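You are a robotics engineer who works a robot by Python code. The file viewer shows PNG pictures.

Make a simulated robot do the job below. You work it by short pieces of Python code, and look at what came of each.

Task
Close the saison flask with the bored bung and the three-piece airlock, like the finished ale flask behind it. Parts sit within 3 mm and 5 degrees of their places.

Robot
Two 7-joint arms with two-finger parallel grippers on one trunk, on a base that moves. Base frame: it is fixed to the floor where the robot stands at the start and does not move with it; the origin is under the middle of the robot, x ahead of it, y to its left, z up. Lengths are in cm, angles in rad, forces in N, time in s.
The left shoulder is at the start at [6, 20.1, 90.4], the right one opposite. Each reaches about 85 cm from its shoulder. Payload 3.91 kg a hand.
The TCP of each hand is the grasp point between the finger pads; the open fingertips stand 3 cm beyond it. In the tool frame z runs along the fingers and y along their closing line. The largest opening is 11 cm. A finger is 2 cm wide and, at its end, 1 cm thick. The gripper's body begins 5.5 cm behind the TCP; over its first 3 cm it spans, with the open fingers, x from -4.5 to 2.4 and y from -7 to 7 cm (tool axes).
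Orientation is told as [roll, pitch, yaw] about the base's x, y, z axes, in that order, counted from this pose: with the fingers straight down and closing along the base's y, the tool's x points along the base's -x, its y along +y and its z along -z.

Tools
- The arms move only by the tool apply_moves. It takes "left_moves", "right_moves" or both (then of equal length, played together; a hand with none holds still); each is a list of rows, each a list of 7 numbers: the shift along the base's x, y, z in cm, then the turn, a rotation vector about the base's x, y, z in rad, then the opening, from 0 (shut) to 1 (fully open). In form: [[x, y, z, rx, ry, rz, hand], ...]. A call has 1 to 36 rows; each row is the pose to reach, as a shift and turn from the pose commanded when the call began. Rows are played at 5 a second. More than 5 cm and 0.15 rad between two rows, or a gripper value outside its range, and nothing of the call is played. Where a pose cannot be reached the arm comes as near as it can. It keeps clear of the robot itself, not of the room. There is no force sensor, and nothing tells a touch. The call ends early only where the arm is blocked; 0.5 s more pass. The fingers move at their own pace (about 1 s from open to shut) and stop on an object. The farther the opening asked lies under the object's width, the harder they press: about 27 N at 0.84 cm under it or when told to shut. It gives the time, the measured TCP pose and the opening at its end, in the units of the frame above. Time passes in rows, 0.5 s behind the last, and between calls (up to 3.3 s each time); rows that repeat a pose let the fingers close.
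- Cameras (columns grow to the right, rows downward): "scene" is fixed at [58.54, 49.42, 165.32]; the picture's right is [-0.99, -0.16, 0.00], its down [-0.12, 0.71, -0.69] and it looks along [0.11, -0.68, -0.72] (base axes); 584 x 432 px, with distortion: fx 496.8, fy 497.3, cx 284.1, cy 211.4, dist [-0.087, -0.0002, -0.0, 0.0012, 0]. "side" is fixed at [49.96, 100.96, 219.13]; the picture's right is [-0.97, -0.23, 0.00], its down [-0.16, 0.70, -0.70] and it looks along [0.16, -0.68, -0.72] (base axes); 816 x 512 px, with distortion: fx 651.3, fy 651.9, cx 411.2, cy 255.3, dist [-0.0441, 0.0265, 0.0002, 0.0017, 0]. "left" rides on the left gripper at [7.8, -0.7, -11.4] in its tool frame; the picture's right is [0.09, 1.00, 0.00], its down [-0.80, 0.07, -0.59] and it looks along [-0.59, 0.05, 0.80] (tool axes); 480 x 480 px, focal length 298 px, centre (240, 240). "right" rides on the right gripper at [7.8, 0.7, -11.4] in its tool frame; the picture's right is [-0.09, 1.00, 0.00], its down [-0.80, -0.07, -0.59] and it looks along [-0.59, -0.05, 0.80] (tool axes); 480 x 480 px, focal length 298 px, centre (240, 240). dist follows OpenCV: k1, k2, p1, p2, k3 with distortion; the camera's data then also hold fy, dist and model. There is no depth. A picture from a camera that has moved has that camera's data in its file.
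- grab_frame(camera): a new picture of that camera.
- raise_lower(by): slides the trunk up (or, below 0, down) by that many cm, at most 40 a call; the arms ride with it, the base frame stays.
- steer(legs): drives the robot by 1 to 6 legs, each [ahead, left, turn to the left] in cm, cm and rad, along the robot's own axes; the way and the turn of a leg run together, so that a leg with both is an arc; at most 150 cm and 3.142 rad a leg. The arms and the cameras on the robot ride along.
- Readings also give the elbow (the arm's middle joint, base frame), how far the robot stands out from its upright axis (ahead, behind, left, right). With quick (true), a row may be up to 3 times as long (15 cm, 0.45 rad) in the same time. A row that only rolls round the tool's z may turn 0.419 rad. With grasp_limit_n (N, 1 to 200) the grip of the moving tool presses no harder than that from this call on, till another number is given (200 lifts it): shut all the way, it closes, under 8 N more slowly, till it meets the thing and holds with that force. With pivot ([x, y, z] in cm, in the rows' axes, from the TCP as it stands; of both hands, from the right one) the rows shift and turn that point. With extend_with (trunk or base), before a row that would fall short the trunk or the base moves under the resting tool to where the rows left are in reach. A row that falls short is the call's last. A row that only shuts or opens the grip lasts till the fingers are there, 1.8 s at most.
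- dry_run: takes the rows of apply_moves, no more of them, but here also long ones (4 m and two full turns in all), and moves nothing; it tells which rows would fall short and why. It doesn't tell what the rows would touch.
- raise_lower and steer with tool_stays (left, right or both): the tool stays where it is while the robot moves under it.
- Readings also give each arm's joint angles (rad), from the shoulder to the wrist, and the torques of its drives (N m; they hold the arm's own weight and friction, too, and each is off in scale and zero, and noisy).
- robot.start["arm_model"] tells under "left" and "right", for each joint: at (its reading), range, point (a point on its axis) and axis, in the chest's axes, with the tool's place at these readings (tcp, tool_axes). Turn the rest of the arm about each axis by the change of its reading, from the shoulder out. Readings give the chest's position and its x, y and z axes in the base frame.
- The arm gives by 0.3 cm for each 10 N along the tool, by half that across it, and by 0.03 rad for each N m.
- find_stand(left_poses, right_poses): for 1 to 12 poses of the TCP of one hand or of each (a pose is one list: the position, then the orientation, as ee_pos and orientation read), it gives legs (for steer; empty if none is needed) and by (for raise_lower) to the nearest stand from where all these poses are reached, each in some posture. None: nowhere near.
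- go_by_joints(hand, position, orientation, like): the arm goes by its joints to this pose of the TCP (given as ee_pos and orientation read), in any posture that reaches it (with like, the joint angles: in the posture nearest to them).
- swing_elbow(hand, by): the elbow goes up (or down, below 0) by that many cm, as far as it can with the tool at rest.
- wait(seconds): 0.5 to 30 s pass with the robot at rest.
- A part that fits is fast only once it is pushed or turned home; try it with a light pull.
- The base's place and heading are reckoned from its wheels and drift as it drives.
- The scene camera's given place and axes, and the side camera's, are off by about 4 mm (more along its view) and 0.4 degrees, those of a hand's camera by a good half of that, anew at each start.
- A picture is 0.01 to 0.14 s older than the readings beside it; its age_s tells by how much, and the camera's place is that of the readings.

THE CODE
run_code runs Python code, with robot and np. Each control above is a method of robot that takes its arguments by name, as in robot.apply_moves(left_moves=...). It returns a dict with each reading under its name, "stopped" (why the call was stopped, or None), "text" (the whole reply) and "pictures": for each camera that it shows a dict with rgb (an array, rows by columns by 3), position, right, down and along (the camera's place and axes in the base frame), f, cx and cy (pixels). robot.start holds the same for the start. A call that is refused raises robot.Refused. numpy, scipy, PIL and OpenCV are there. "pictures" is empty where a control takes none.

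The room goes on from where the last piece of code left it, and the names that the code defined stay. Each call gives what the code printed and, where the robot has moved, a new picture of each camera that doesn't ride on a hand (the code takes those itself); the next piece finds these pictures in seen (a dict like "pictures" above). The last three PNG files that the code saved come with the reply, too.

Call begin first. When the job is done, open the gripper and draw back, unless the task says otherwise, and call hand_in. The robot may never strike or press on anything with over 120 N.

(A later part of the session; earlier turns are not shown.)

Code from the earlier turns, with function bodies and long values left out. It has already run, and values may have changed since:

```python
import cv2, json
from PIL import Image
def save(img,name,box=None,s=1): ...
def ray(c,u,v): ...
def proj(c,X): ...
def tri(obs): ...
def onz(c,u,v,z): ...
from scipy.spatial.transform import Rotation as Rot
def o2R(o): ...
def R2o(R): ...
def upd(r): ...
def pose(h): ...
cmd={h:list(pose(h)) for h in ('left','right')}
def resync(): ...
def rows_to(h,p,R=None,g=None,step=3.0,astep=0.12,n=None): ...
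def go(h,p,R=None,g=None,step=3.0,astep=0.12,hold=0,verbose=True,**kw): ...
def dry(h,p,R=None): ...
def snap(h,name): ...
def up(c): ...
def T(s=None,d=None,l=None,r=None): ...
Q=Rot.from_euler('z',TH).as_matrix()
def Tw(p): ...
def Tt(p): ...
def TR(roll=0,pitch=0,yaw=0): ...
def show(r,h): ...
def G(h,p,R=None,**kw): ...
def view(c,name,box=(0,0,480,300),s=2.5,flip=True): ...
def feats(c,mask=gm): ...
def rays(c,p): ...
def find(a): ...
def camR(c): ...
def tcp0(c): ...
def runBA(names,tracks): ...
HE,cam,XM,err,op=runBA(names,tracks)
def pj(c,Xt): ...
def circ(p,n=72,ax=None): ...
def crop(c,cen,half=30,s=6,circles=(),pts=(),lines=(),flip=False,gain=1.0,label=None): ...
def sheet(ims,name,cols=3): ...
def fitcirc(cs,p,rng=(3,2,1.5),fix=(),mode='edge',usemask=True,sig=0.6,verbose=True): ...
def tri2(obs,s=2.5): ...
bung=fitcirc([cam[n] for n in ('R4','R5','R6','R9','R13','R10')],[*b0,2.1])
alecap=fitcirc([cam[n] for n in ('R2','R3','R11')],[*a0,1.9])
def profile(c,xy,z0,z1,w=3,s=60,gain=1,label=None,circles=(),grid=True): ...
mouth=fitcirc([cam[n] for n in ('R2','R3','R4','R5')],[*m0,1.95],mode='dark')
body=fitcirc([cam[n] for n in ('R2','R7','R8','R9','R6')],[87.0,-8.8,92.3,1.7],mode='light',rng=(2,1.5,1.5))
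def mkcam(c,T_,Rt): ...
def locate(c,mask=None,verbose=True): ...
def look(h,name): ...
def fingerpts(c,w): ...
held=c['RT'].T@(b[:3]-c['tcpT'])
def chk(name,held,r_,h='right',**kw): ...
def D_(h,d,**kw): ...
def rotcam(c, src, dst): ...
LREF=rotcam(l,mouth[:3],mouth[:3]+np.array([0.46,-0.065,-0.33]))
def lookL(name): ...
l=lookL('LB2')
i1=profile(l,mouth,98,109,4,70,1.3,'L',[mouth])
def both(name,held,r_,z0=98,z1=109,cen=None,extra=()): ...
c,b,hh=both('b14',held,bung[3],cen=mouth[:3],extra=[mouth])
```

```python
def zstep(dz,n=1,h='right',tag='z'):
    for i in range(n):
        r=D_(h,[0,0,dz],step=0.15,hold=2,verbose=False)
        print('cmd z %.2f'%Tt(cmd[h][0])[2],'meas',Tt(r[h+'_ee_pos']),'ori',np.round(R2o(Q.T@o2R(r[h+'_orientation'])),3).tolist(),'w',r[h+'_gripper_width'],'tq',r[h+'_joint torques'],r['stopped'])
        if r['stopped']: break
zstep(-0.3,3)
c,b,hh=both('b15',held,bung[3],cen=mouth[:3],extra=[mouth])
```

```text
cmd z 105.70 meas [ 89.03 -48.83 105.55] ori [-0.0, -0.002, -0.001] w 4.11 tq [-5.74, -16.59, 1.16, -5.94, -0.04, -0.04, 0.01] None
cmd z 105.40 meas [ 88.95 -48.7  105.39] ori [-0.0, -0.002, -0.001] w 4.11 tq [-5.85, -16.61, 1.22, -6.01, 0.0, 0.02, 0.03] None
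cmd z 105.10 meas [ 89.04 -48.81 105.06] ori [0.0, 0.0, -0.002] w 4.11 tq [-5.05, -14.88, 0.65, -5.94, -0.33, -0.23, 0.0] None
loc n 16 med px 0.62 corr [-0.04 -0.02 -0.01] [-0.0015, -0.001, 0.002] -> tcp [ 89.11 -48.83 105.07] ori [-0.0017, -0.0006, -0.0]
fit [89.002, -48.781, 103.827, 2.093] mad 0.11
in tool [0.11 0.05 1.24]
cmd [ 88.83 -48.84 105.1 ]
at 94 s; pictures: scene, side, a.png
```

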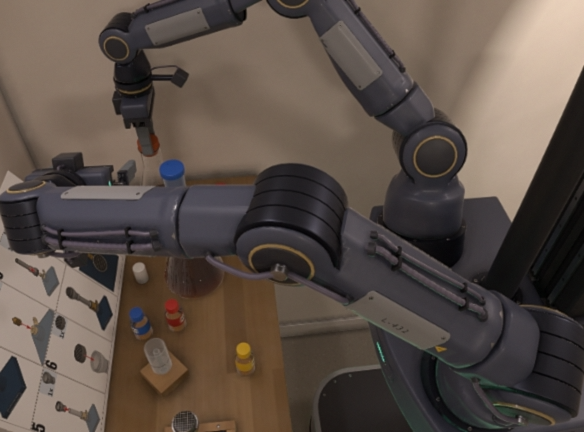

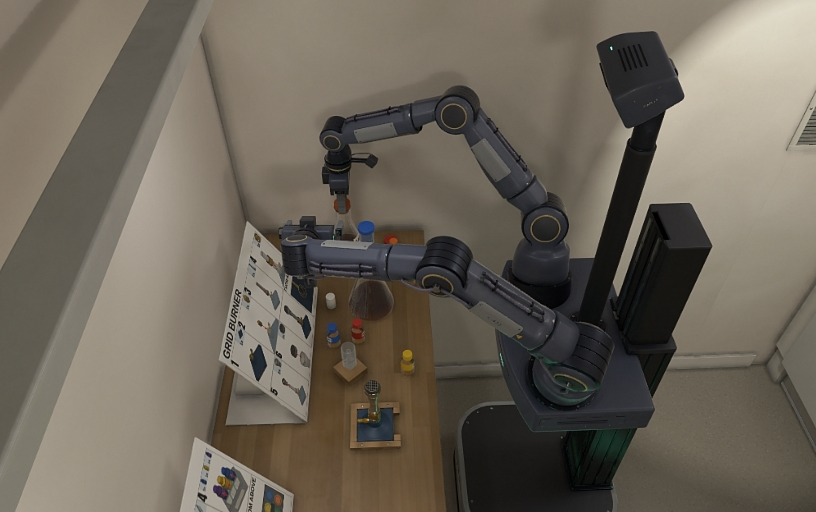

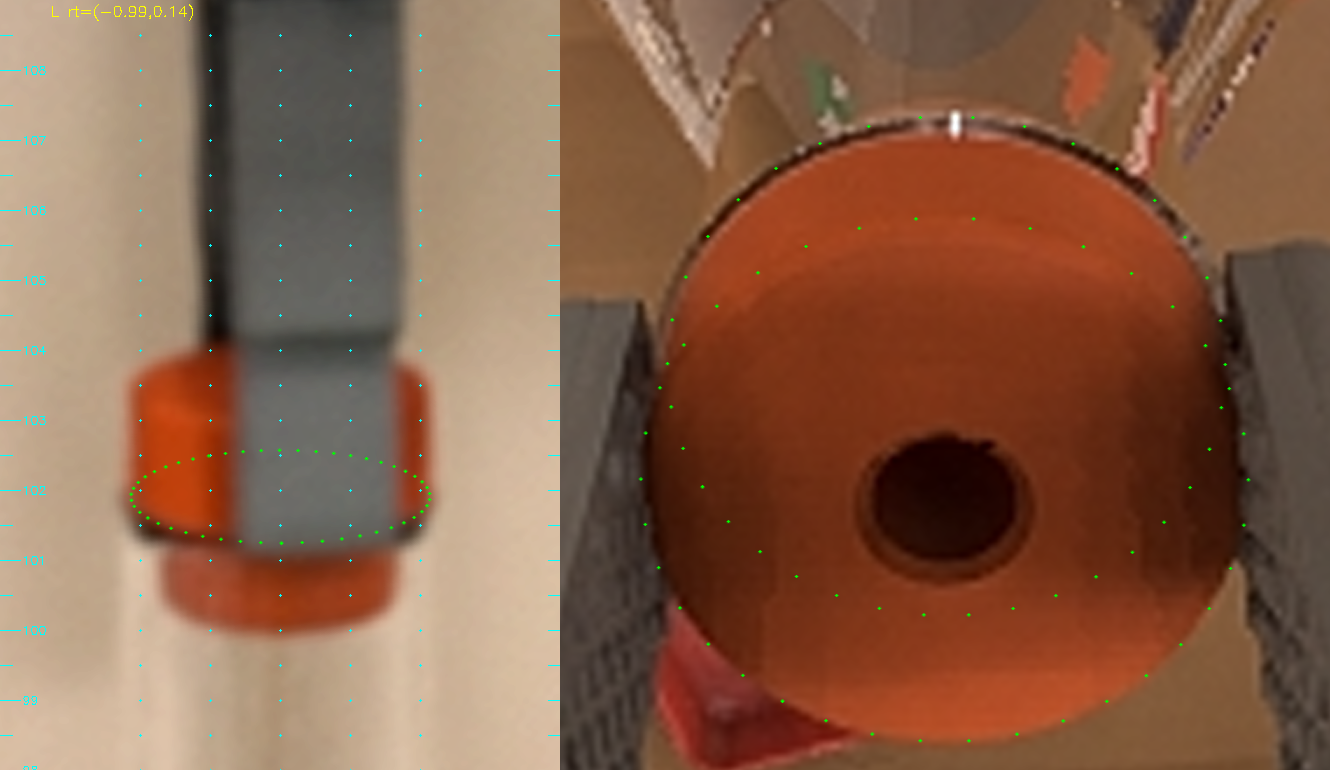

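```python
zstep(-0.2,3)
c,b,hh=both('b16',held,bung[3],cen=mouth[:3],extra=[mouth])
```

```text
cmd z 104.90 meas [ 89.04 -48.8  105.06] ori [-0.002, 0.0, -0.002] w 4.11 tq [-4.82, -13.7, 0.83, -4.86, -0.06, -0.26, -0.03] None
cmd z 104.70 meas [ 89.05 -48.79 105.05] ori [-0.003, 0.0, -0.003] w 4.11 tq [-4.35, -11.55, 0.54, -3.89, 0.07, -0.38, -0.01] None
cmd z 104.50 meas [ 89.05 -48.81 105.05] ori [-0.003, 0.0, -0.001] w 4.11 tq [-3.01, -10.08, -0.03, -2.94, -0.14, -0.6, 0.01] None
loc n 17 med px 0.47 corr [-0.02 -0.02 -0.05] [-0.0016, -0.0007, 0.0034] -> tcp [ 89.15 -48.85 105.02] ori [-0.0047, -0.0003, 0.0024]
fit [89.057, -48.804, 103.762, 2.093] mad 0.1
in tool [0.09 0.05 1.26]
cmd [ 88.83 -48.84 104.5 ]
at 96 s; pictures: scene, side, a.png
```

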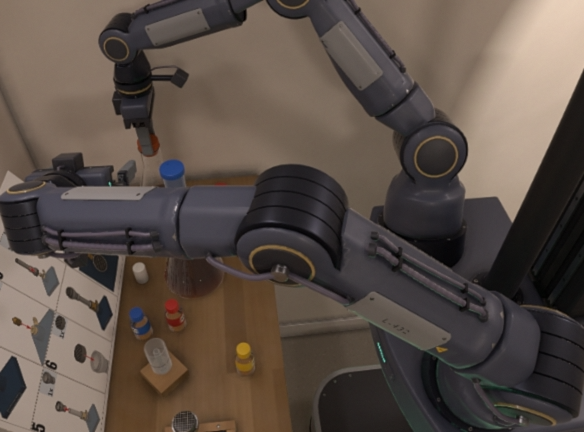

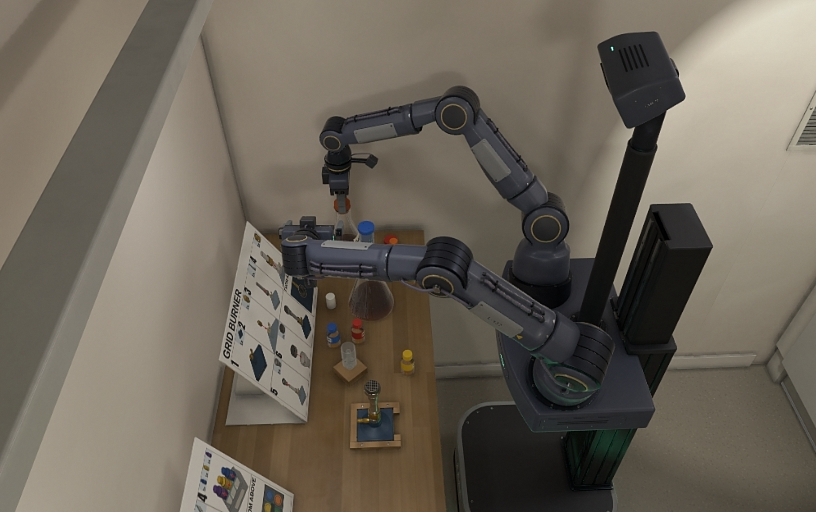

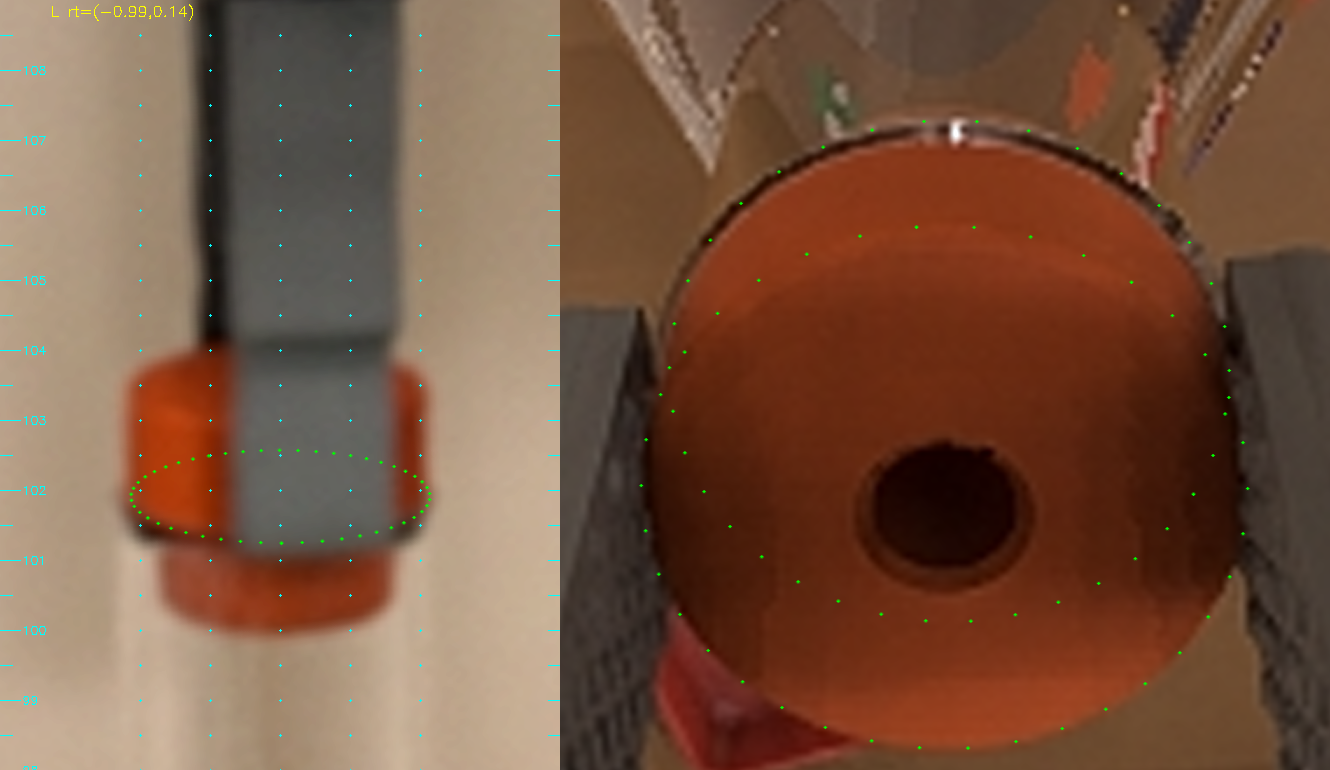

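```python
zstep(-0.2,2)
c,b,hh=chk('b17',held,bung[3])
zstep(0.45,2)
l0=lookL('Lb17')
zstep(0.15,3)
c,b,hh=both('b18',held,bung[3],cen=mouth[:3],extra=[mouth])
sheet([profile(l0,mouth,98,106,4,70,1.3,'rest',[mouth]),profile(cam['Lb18'],mouth,98,106,4,70,1.3,'pull',[mouth])],'b.png',2)
```

```text
cmd z 104.30 meas [ 89.06 -48.79 105.06] ori [-0.003, -0.005, -0.002] w 4.11 tq [-2.66, -7.97, 0.17, -0.85, 0.09, -0.15, 0.04] None
cmd z 104.10 meas [ 89.07 -48.79 105.06] ori [-0.002, -0.005, -0.002] w 4.11 tq [-2.02, -5.84, -0.14, -1.11, -0.07, -0.75, 0.06] None
loc n 19 med px 0.55 corr [ 0.02 -0.02 -0.02] [-0.0025, -0.0022, 0.0039] -> tcp [ 89.11 -48.78 105.03] ori [-0.005, -0.0065, 0.0019]
fit [89.038, -48.741, 103.767, 2.093] mad 0.1
in tool [0.08 0.05 1.26]
cmd z 104.55 meas [ 89.07 -48.79 105.06] ori [-0.001, -0.006, 0.001] w 4.11 tq [-2.86, -10.52, -0.22, -2.39, -0.24, -0.17, 0.06] None
cmd z 105.00 meas [ 89.07 -48.79 105.06] ori [-0.001, -0.005, 0.001] w 4.11 tq [-3.81, -14.54, 0.02, -4.61, -0.34, 0.16, 0.08] None
cmd z 105.15 meas [ 89.08 -48.81 105.06] ori [-0.003, -0.002, -0.002] w 4.11 tq [-5.2, -16.43, 0.08, -5.63, -0.41, -0.02, 0.09] None
cmd z 105.30 meas [ 89.07 -48.84 105.07] ori [0.001, -0.001, -0.002] w 4.11 tq [-5.36, -17.44, 0.65, -6.8, -0.26, 0.08, 0.02] None
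cmd z 105.45 meas [ 89.13 -48.96 105.2 ] ori [-0.001, 0.0, -0.002] w 4.11 tq [-7.5, -20.68, 1.44, -7.9, -0.1, -0.09, 0.04] None
loc n 19 med px 0.7 corr [ 0.    0.14 -0.09] [-0.0003, 0.001, 0.0021] -> tcp [ 89.13 -48.84 105.05] ori [-0.001, 0.0011, 0.0001]
fit [89.036, -48.796, 103.79, 2.093] mad 0.11
in tool [0.1  0.05 1.26]
cmd [ 88.83 -48.84 105.45]
at 104 s; pictures: scene, side, a.png, b.png
```

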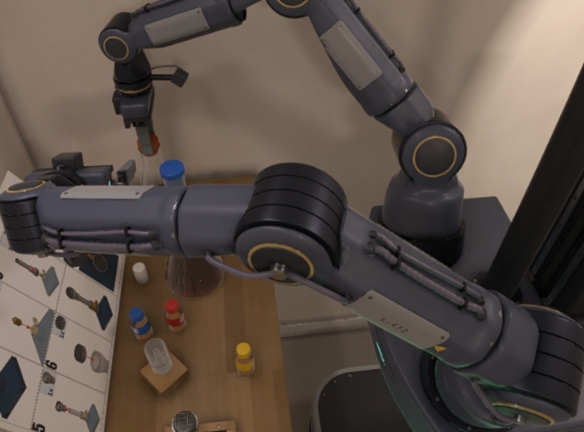

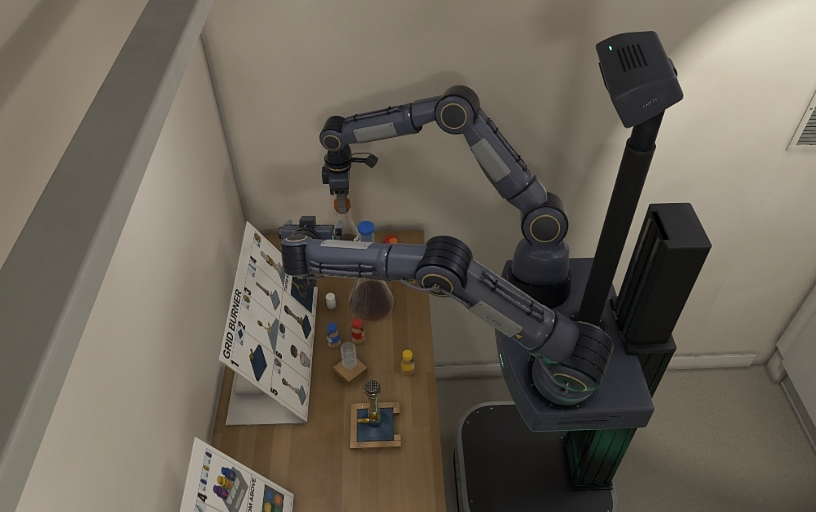

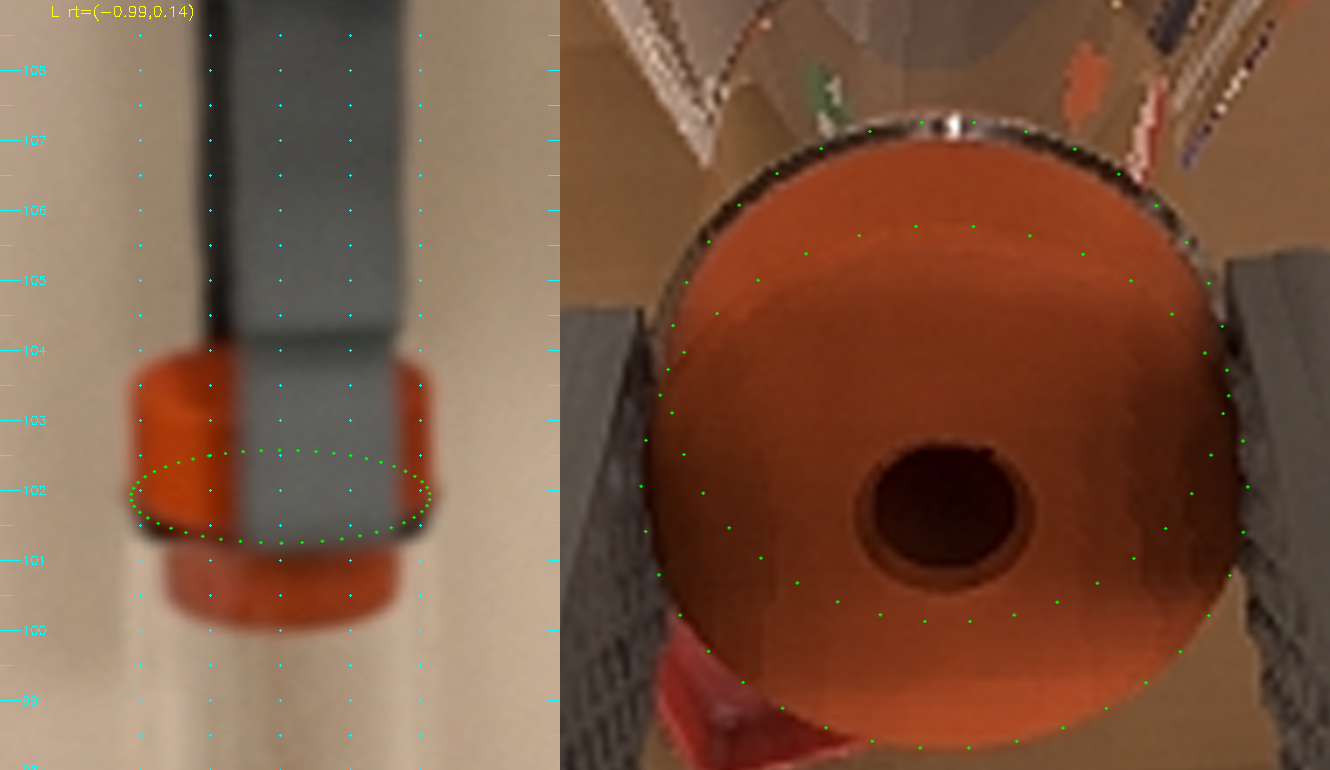

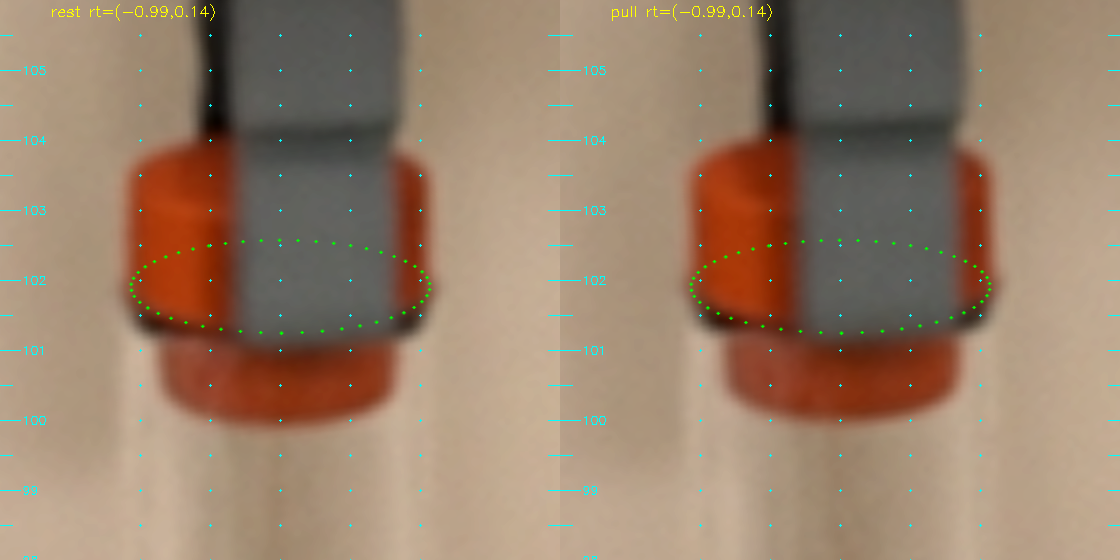

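```python
zstep(-0.35,1)
D_('right',[0.1,0,0],g=0.55,hold=4)
D_('right',[0,0,5],step=1,hold=1)
c1=look('right','S1'); l=lookL('LS1')
G('right',[mouth[0]-0.15,mouth[1]-0.05,116],step=1.5,hold=1)
c2=look('right','S2')
G('right',[80,-45,118],TR(0,-0.3,0),step=1.5,hold=1)
c3=look('right','S3')
bs=fitcirc([c1,c2,c3],[89.07,-48.79,103.7,bung[3]],usemask=False)
for c in (c1,c2,c3): fitcirc([c],bs,fix=(2,3),usemask=False)
sheet([crop(c,bs[:3],45,5,[bs,[*bs[:3],0.6]]) for c in (c1,c2,c3)],'a.png')
sheet([profile(l,mouth,98,106,4,70,1.3,'L',[mouth,bs]),profile(c3,mouth,98,106,4,70,1.3,'R',[mouth,bs])],'b.png',2)
```

```text
cmd z 105.10 meas [ 89.13 -48.92 105.18] ori [-0.001, -0.001, -0.002] w 4.11 tq [-5.76, -16.24, 1.2, -6.81, 0.0, -0.3, 0.01] None
right t 106.3 Tpos [ 89.15 -48.93 105.24] Tori [-0.001, 0.0, -0.002] w 6.1 stopped None
   q [0.162, 0.684, -0.154, 1.131, -0.253, 1.243, -0.206] Telbow [ 59.68 -42.69 135.73] tq [-6.03, -16.38, 1.13, -5.47, -0.05, 0.02, 0.02]
right t 107.7 Tpos [ 89.12 -48.8  110.17] Tori [-0.001, -0.001, -0.002] w 6.1 stopped None
   q [0.133, 0.644, -0.152, 1.044, -0.253, 1.374, -0.213] Telbow [ 58.71 -42.56 136.85] tq [-5.45, -15.25, 1.04, -6.33, -0.02, 0.11, -0.03]
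loc n 36 med px 0.37 corr [ 0.01  0.07 -0.06] [-0.0009, -0.0011, 0.002] -> tcp [ 89.17 -48.81 110.09] ori [-0.0022, -0.0018, 0.0]
right t 109.0 Tpos [ 89.18 -48.86 115.95] Tori [-0.001, 0.0, -0.002] w 6.1 stopped None
   q [0.103, 0.625, -0.148, 0.895, -0.253, 1.546, -0.225] Telbow [ 58.51 -41.76 137.45] tq [-5.66, -15.23, 0.96, -6.26, -0.01, -0.01, 0.01]
loc n 56 med px 0.41 corr [-0.04  0.13 -0.04] [-0.0001, 0.0003, 0.0012] -> tcp [ 89.2  -48.8  115.97] ori [-0.001, 0.0003, -0.0008]
right t 110.9 Tpos [ 80.16 -45.04 118.01] Tori [-0.002, -0.298, 0.0] w 6.1 stopped None
   q [0.019, 0.138, -0.131, 1.587, -0.309, 1.077, -0.099] Telbow [ 43.2  -42.06 143.88] tq [-2.81, -8.2, 1.79, -6.42, 0.12, -0.22, -0.03]
loc n 89 med px 0.37 corr [ 0.06  0.05 -0.03] [-0.0007, -0.0003, -0.0003] -> tcp [ 80.26 -44.92 117.99] ori [-0.0028, -0.2981, -0.0001]
fit [89.103, -48.768, 103.609, 2.112] mad 0.14
fit [89.114, -48.774, 103.609, 2.112] mad 0.14
fit [89.096, -48.749, 103.609, 2.112] mad 0.12
fit [89.095, -48.773, 103.609, 2.112] mad 0.1
at 111 s; pictures: scene, side, a.png, b.png
```

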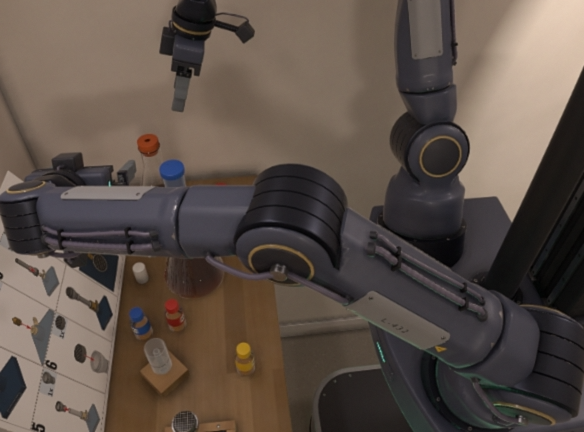

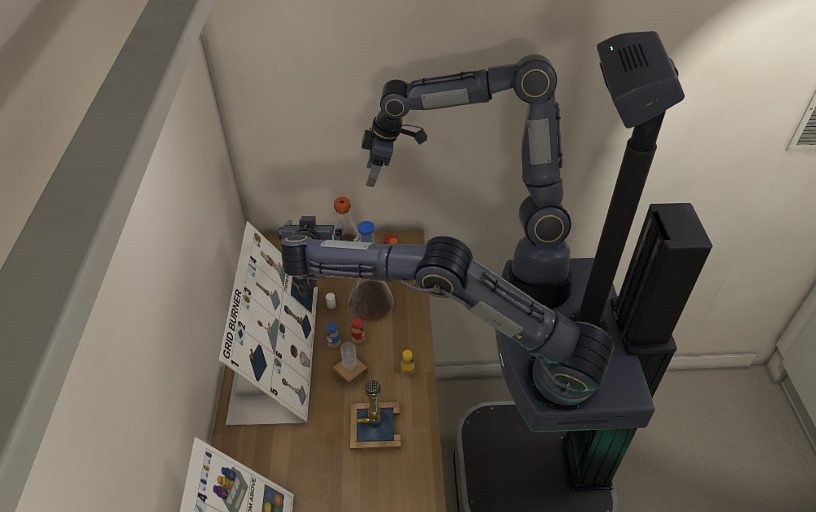

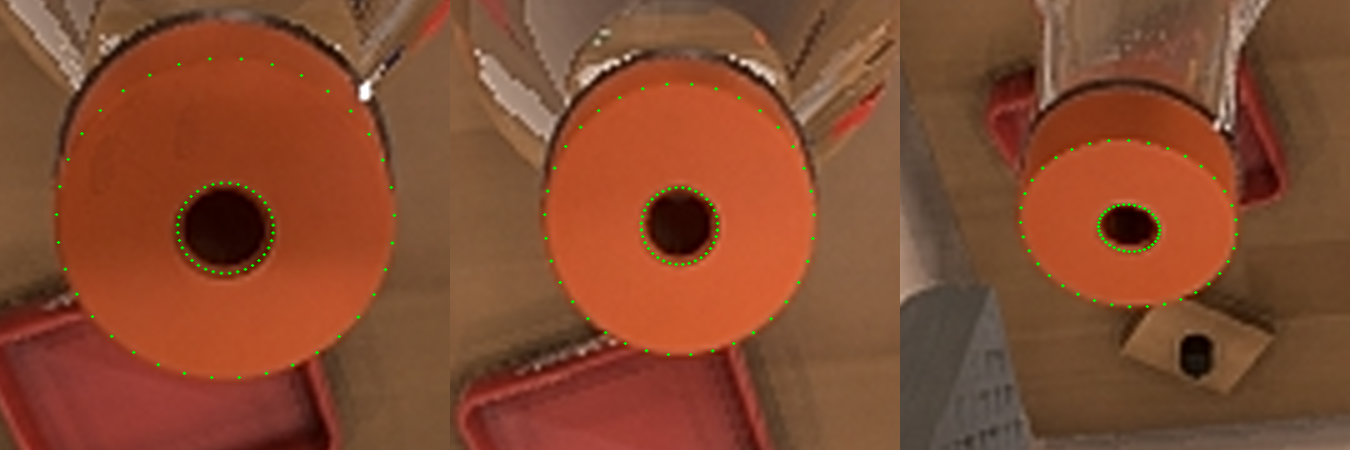

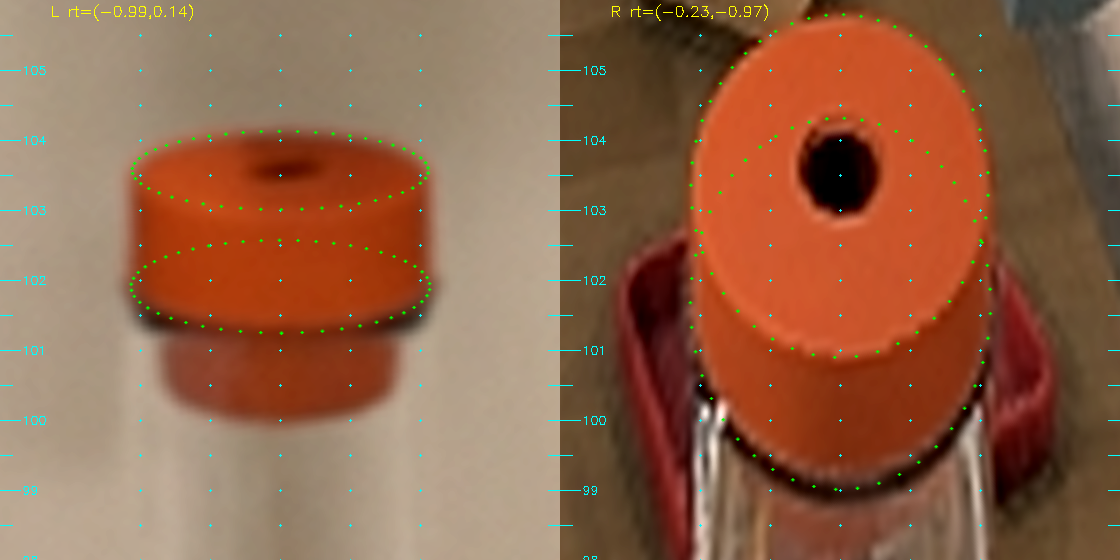

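```python
LOBS=(Tt(cmd['left'][0]).copy(),cmd['left'][1].copy())
def parkL():
    G('left',[92,-10,122],TR(0,-1.1,-1.57),verbose=False)
    G('left',[80,12,126],TR(0,-0.7,-0.8),verbose=False)
    G('left',[68,24,126],TR(0,-0.5,-0.3))
def obsL():
    G('left',[80,12,126],TR(0,-0.7,-0.8),verbose=False)
    G('left',[92,-10,122],TR(0,-1.1,-1.57),verbose=False)
    G('left',LOBS[0],LOBS[1],step=2)
parkL()
G('right',[78,-40,122],TR(0,-0.1,0))
G('right',[80,-10,120],TR(0,0,0))
G('right',[86.85,-8.8,100],step=2,hold=1)
c=look('right','Y1')
b=fitcirc([c],body,mode='light',fix=(2,3),rng=(2.5,2,1.5))
sheet([crop(c,(240,150),(150,150),2,[body]),crop(c,body[:3],50,6,[body],gain=1.5)],'a.png',2)
```

```text
left t 117.5 Tpos [ 67.96  23.93 125.95] Tori [-0.003, -0.501, -0.3] w 11.01 stopped None
   q [-0.51, -0.393, -0.483, 1.78, -0.372, 1.239, -0.333] Telbow [ 27.55  26.43 139.52] tq [0.35, 2.78, 2.99, -8.37, 0.21, -0.63, 0.22]
right t 119.1 Tpos [ 78.36 -40.02 121.86] Tori [-0.0, -0.1, -0.001] w 6.1 stopped None
   q [-0.094, 0.185, -0.073, 1.443, -0.34, 1.422, 0.04] Telbow [ 44.89 -41.25 143.78] tq [-3.23, -8.23, 1.84, -6.25, 0.05, -0.19, -0.04]
right t 121.9 Tpos [ 80.14 -10.   119.85] Tori [-0.001, -0.004, 0.001] w 6.1 stopped None
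   q [-0.538, 0.637, 0.126, 1.194, -0.356, 1.532, 0.696] Telbow [ 55.95 -30.   141.46] tq [-4.99, -12.24, 2.02, -6.3, 0.06, 0.1, -0.02]
right t 125.1 Tpos [ 87.02  -8.8  100.04] Tori [-0.003, -0.002, 0.003] w 6.1 stopped None
   q [-0.417, 0.984, 0.059, 1.218, -0.405, 1.131, 0.66] Telbow [ 64.61 -25.97 133.77] tq [-6.1, -17.12, 1.94, -5.24, 0.01, 0.03, 0.02]
loc n 24 med px 0.62 corr [-0.03 -0.03 -0.05] [-0.0001, 0.0018, -0.0011] -> tcp [ 87.04  -8.82 100.  ] ori [-0.0027, -0.0003, 0.0019]
fit [87.073, -8.825, 92.37, 1.643] mad 0.11
at 125 s; pictures: scene, side, a.png
```

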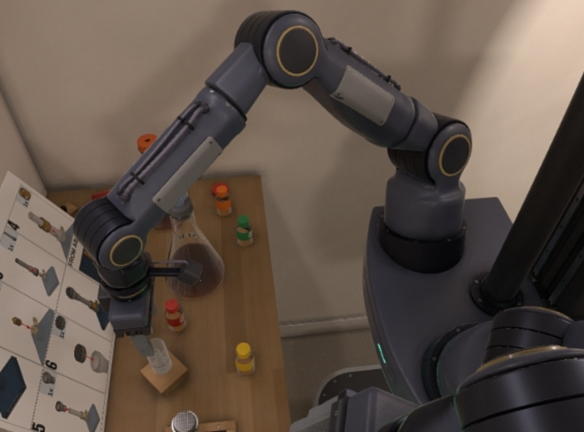

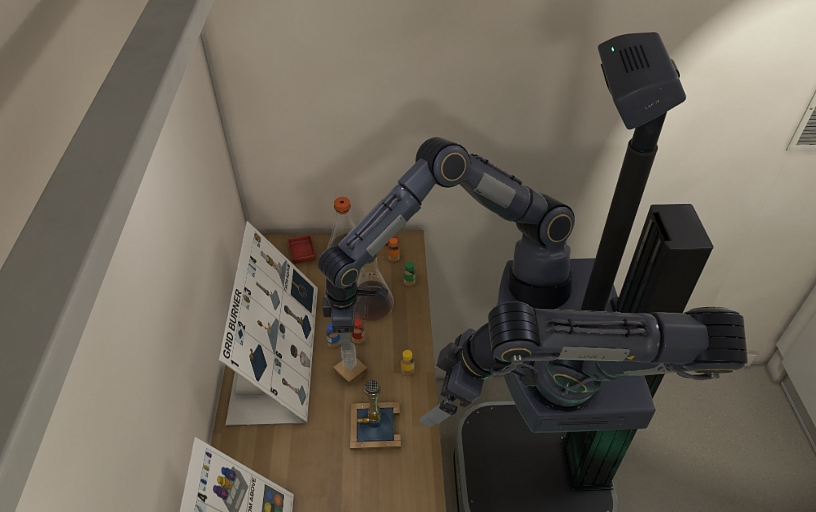

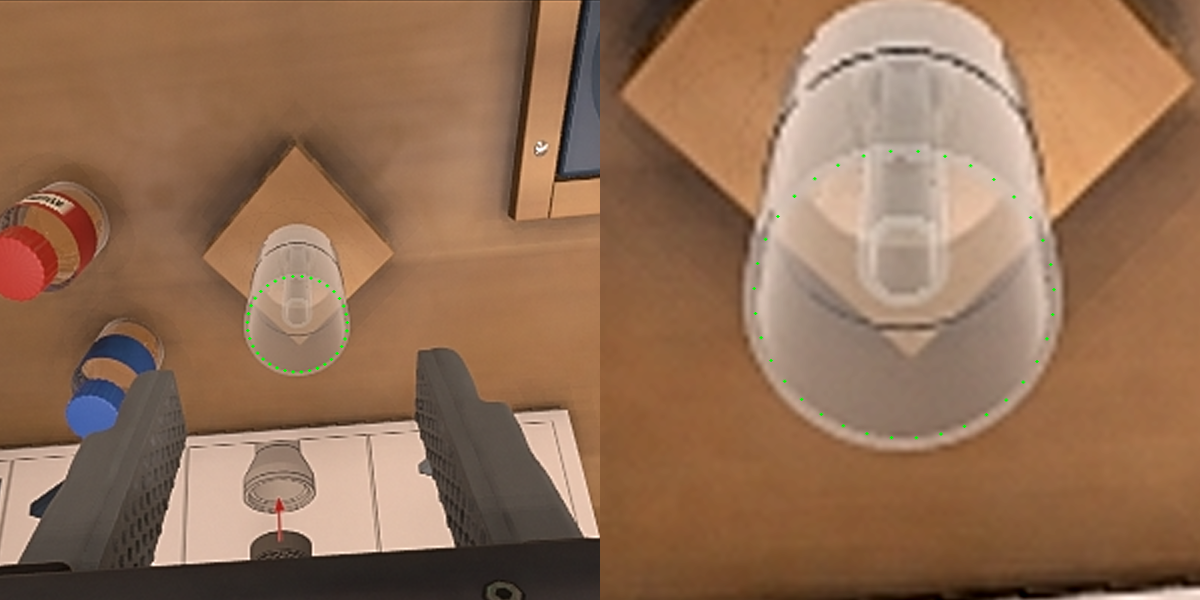

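```python
ys=[cam[n] for n in ('R2','R7','R8','R9','R6','R10','Y1')]
line=fitcirc(ys,[87.0,-8.8,88.65,1.73],mode='dark',rng=(2.5,2,1.5))
body=fitcirc([cam[n] for n in ('R2','R7','R8','R9','R6','Y1')],body,mode='light',rng=(2,1.5))
G('right',[86.85,-8.8,91.6],step=1,hold=2)
c=look('right','Y2')
def inhand(c,top,ln):
    a=fitcirc([c],top,mode='light',fix=(2,3),rng=(4,2.5,1.5),usemask=False)
    b=fitcirc([c],ln,mode='dark',fix=(2,3),rng=(4,2.5,1.5),usemask=False)
    ha=c['RT'].T@(a[:3]-c['tcpT']);hb=c['RT'].T@(b[:3]-c['tcpT']);print('in tool top',ha,'line',hb)
    return a,b,ha,hb
a,b,ha,hb=inhand(c,body,line)
Image.fromarray(crop(c,(240,200),(100,90),5,[a,b],gain=1.5)).save('a.png')
```

```text
fit [87.041, -8.813, 88.816, 1.754] mad 0.19
fit [87.046, -8.794, 92.312, 1.648] mad 0.3
right t 127.4 Tpos [87.08 -8.88 91.62] Tori [-0.005, 0.0, 0.001] w 6.1 stopped None
   q [-0.386, 1.117, 0.026, 1.253, -0.429, 0.958, 0.675] Telbow [ 67.12 -24.9  130.44] tq [-6.42, -18.1, 1.79, -4.35, 0.01, -0.01, 0.04]
loc n 5 med px 1.21 corr [-0.09  0.05 -0.01] [0.0026, 0.0, -0.0014] -> tcp [87.01 -8.84 91.59] ori [-0.0025, -0.0006, -0.0004]
fit [86.997, -8.844, 92.312, 1.648] mad 0.24
fit [87.017, -8.807, 88.816, 1.754] mad 0.21
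in tool top [ 0.01 -0.01 -0.72] line [-0.01  0.04  2.78]
at 127 s; pictures: scene, side, a.png
```

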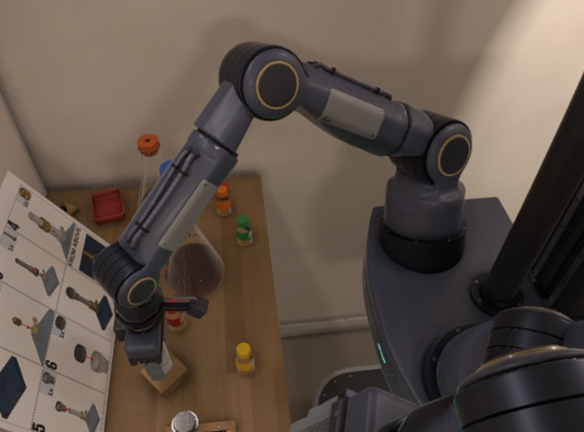

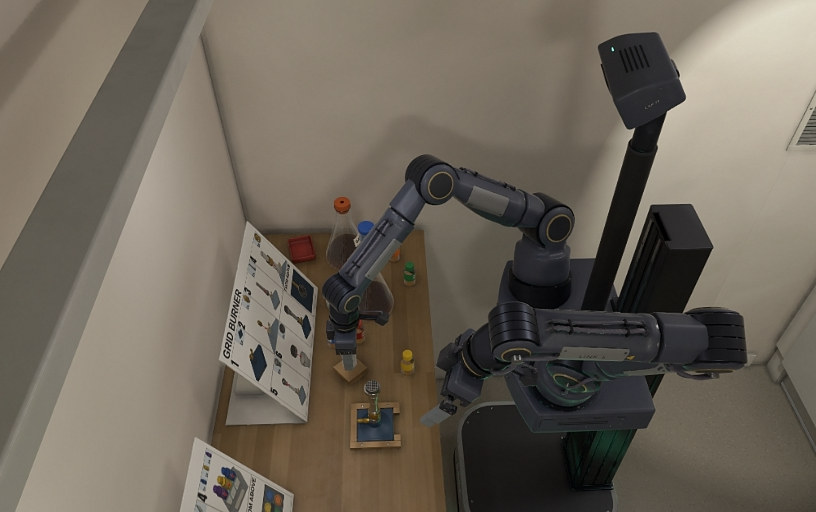

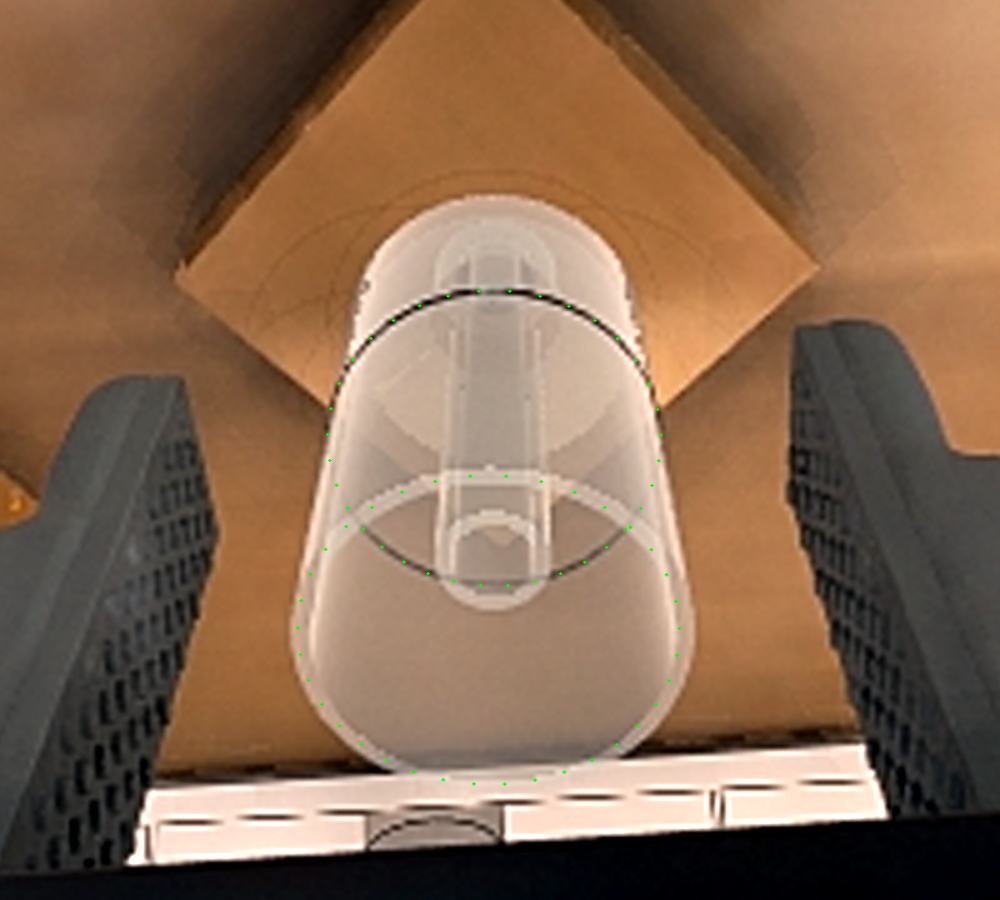

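```python
D_('right',[0,0,0],g=0.37,hold=2)
D_('right',[0,0,0],g=0.0,hold=5)
c=look('right','Y3');a,b,ha,hb=inhand(c,a,b);i1=crop(c,(240,190),(70,90),4,[a,b],gain=1.5)
def heldc(c,h,r): return [*(c['tcpT']+c['RT']@h),r]
D_('right',[0,0,1.0],step=0.2,hold=1)
c=look('right','Y4');a,b,ha2,hb2=inhand(c,heldc(c,ha,a[3]),heldc(c,hb,b[3]))
sheet([i1,crop(c,(240,190),(70,90),4,[a,b],gain=1.5)],'a.png',2)
```

```text
right t 128.6 Tpos [86.99 -8.88 91.57] Tori [-0.005, 0.0, 0.001] w 4.11 stopped None
   q [-0.386, 1.119, 0.024, 1.251, -0.429, 0.958, 0.677] Telbow [ 66.95 -24.75 130.15] tq [-6.26, -17.63, 1.85, -4.73, 0.0, 0.0, 0.03]
right t 130.4 Tpos [87.03 -8.88 91.61] Tori [-0.007, 0.002, 0.001] w 3.4 stopped None
   q [-0.386, 1.119, 0.024, 1.248, -0.429, 0.962, 0.675] Telbow [ 66.95 -24.75 130.15] tq [-6.33, -17.72, 1.76, -4.8, -0.01, 0.0, 0.0]
loc n 6 med px 0.94 corr [-0.    0.04 -0.01] [0.0014, -0.0002, -0.0012] -> tcp [87.03 -8.84 91.58] ori [-0.0057, 0.0014, -0.0002]
fit [86.984, -8.853, 92.312, 1.648] mad 0.4
fit [86.986, -8.816, 88.816, 1.754] mad 0.11
in tool top [ 0.04 -0.02 -0.73] line [0.04 0.04 2.76]
right t 132.0 Tpos [87.01 -8.81 92.63] Tori [-0.007, 0.002, 0.003] w 3.4 stopped None
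   q [-0.389, 1.103, 0.028, 1.248, -0.424, 0.981, 0.674] Telbow [ 66.59 -25.16 130.92] tq [-5.88, -17.11, 1.95, -5.05, 0.05, 0.06, -0.04]
loc n 5 med px 1.59 corr [ 0.02 -0.05 -0.06] [-0.0004, 0.0004, -0.0017] -> tcp [87.02 -8.87 92.64] ori [-0.0073, 0.0025, 0.0013]
fit [86.972, -8.879, 93.377, 1.648] mad 0.44
fit [86.978, -8.85, 89.881, 1.754] mad 0.13
in tool top [ 0.05 -0.01 -0.73] line [0.04 0.04 2.76]
at 132 s; pictures: scene, side, a.png
```

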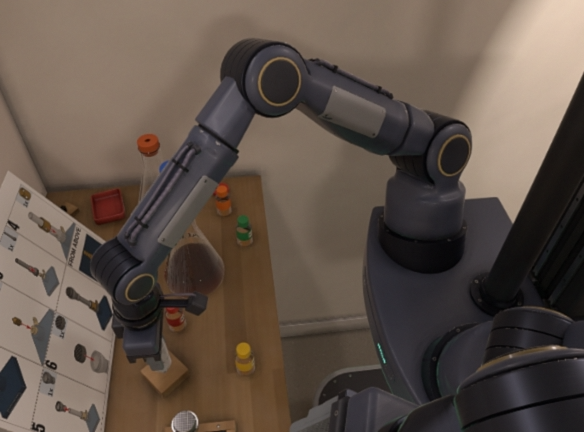

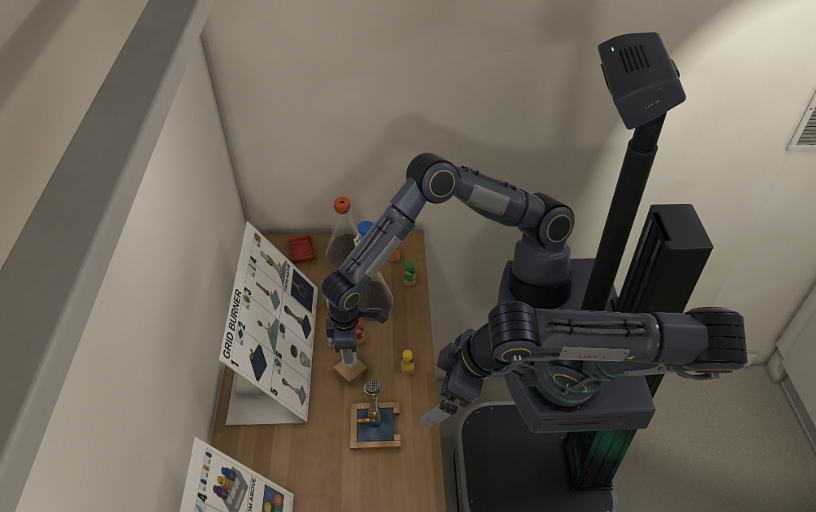

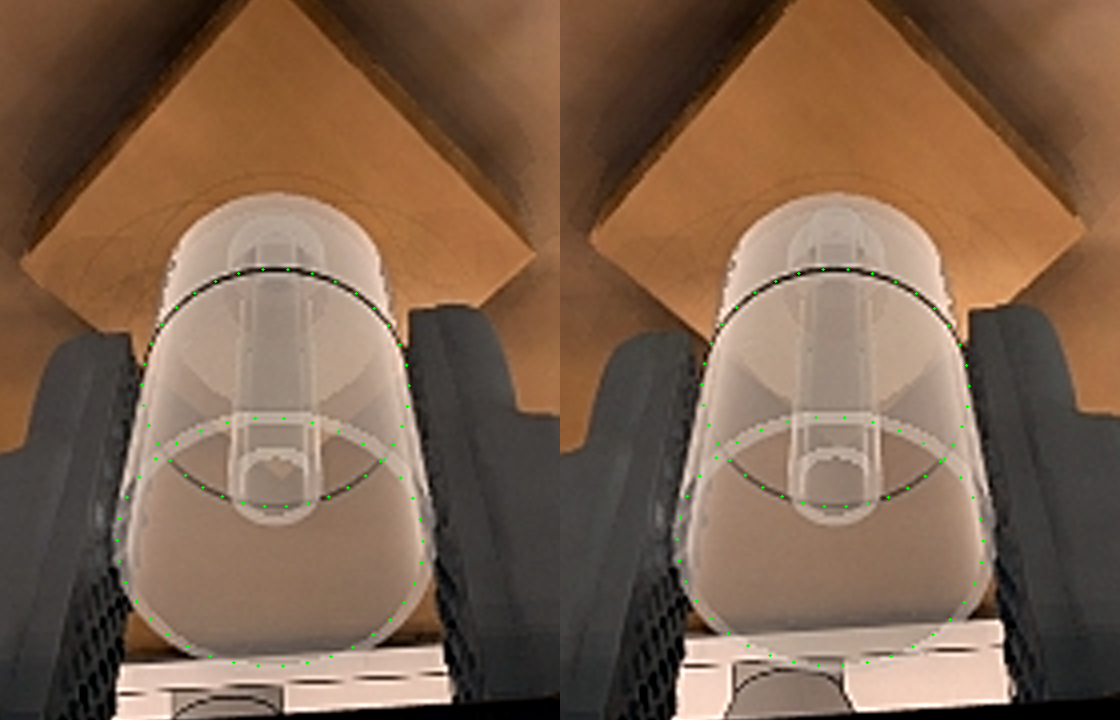

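```python
D_('right',[0,0,2.5],step=0.3)
G('right',[85,-9,110],step=1.5)
G('right',[72,-14,119],step=2)
G('right',[72,-44,119],step=2)
G('right',[88.85,-48.8,118],step=1.5)
obsL()
G('right',[88.85,-48.8,115],step=1,hold=2)
c=look('right','Y5');a,b,ha2,hb2=inhand(c,heldc(c,ha,a[3]),heldc(c,hb,b[3]))
l=look('left','LY5');lb=fitcirc([l],bs,fix=(1,3),rng=(8,5,3,2),usemask=False)
LREF=rotcam(l,bs[:3],lb[:3]);l=lookL('LY5')
Image.fromarray(np.hstack([profile(l,bs,101,117,4,60,1.6,'L',[bs]),crop(c,(240,190),(80,96),5,[a,b,bs],gain=1.5)])).save('a.png')
```

```text
right t 134.2 Tpos [86.91 -8.88 95.06] Tori [-0.007, 0.0, 0.003] w 3.4 stopped None
   q [-0.387, 1.059, 0.058, 1.246, -0.438, 1.033, 0.681] Telbow [ 65.9  -25.85 131.79] tq [-6.14, -17.86, 1.83, -5.28, 0.06, 0.09, -0.01]
right t 136.9 Tpos [ 85.25  -9.   110.14] Tori [-0.007, 0.0, 0.003] w 3.4 stopped None
   q [-0.471, 0.831, 0.087, 1.173, -0.377, 1.346, 0.656] Telbow [ 61.01 -27.75 137.53] tq [-5.56, -15.14, 1.8, -5.97, -0.01, 0.0, 0.04]
right t 139.2 Tpos [ 72.12 -14.09 119.05] Tori [-0.007, 0.002, 0.003] w 3.4 stopped None
   q [-0.55, 0.38, 0.122, 1.569, -0.325, 1.429, 0.747] Telbow [ 49.72 -35.11 144.2 ] tq [-3.03, -8.49, 1.37, -5.89, -0.07, -0.06, -0.03]
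right t 143.4 Tpos [ 72.3  -44.02 118.84] Tori [-0.007, 0.002, 0.001] w 3.4 stopped None
   q [-0.059, 0.079, -0.175, 1.613, -0.342, 1.419, -0.07] Telbow [ 41.3  -41.79 144.26] tq [-3.18, -6.57, 2.05, -5.9, -0.08, -0.03, 0.02]
right t 146.8 Tpos [ 89.08 -48.73 117.99] Tori [-0.005, 0.002, 0.001] w 3.4 stopped None
   q [0.079, 0.628, -0.185, 0.834, -0.237, 1.604, -0.244] Telbow [ 58.52 -41.42 137.43] tq [-5.99, -15.0, 0.79, -6.49, -0.03, 0.08, 0.01]
left t 153.9 Tpos [ 93.86 -27.09 115.01] Tori [-0.003, -1.099, -1.623] w 11.01 stopped None
   q [-0.487, 1.126, -0.328, 0.792, 1.107, 1.227, -1.639] Telbow [ 65.61   1.58 130.71] tq [-5.51, -24.7, 0.96, -9.3, 1.05, 0.2, 0.15]
right t 155.8 Tpos [ 89.04 -48.95 114.84] Tori [-0.005, 0.002, 0.003] w 3.4 stopped None
   q [0.087, 0.623, -0.185, 0.935, -0.236, 1.508, -0.234] Telbow [ 58.36 -41.43 137.5 ] tq [-6.09, -15.93, 0.86, -6.21, -0.11, -0.08, 0.08]
loc n 64 med px 0.45 corr [-0.04  0.03  0.06] [0.0011, 0.0003, 0.0016] -> tcp [ 89.06 -48.86 114.92] ori [-0.0038, 0.002, 0.0046]
fit [89.05, -48.807, 115.649, 1.648] mad 0.26
fit [89.02, -48.833, 112.153, 1.754] mad 0.12
in tool top [ 0.01  0.05 -0.73] line [0.03 0.04 2.76]
loc n 0 med px None corr [0. 0. 0.] [0.0, 0.0, 0.0] -> tcp [ 93.91 -26.98 114.91] ori [-0.002, -1.099, -1.619]
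fit [89.607, -48.768, 103.265, 2.112] mad 0.25
at 156 s; pictures: scene, side, a.png
```

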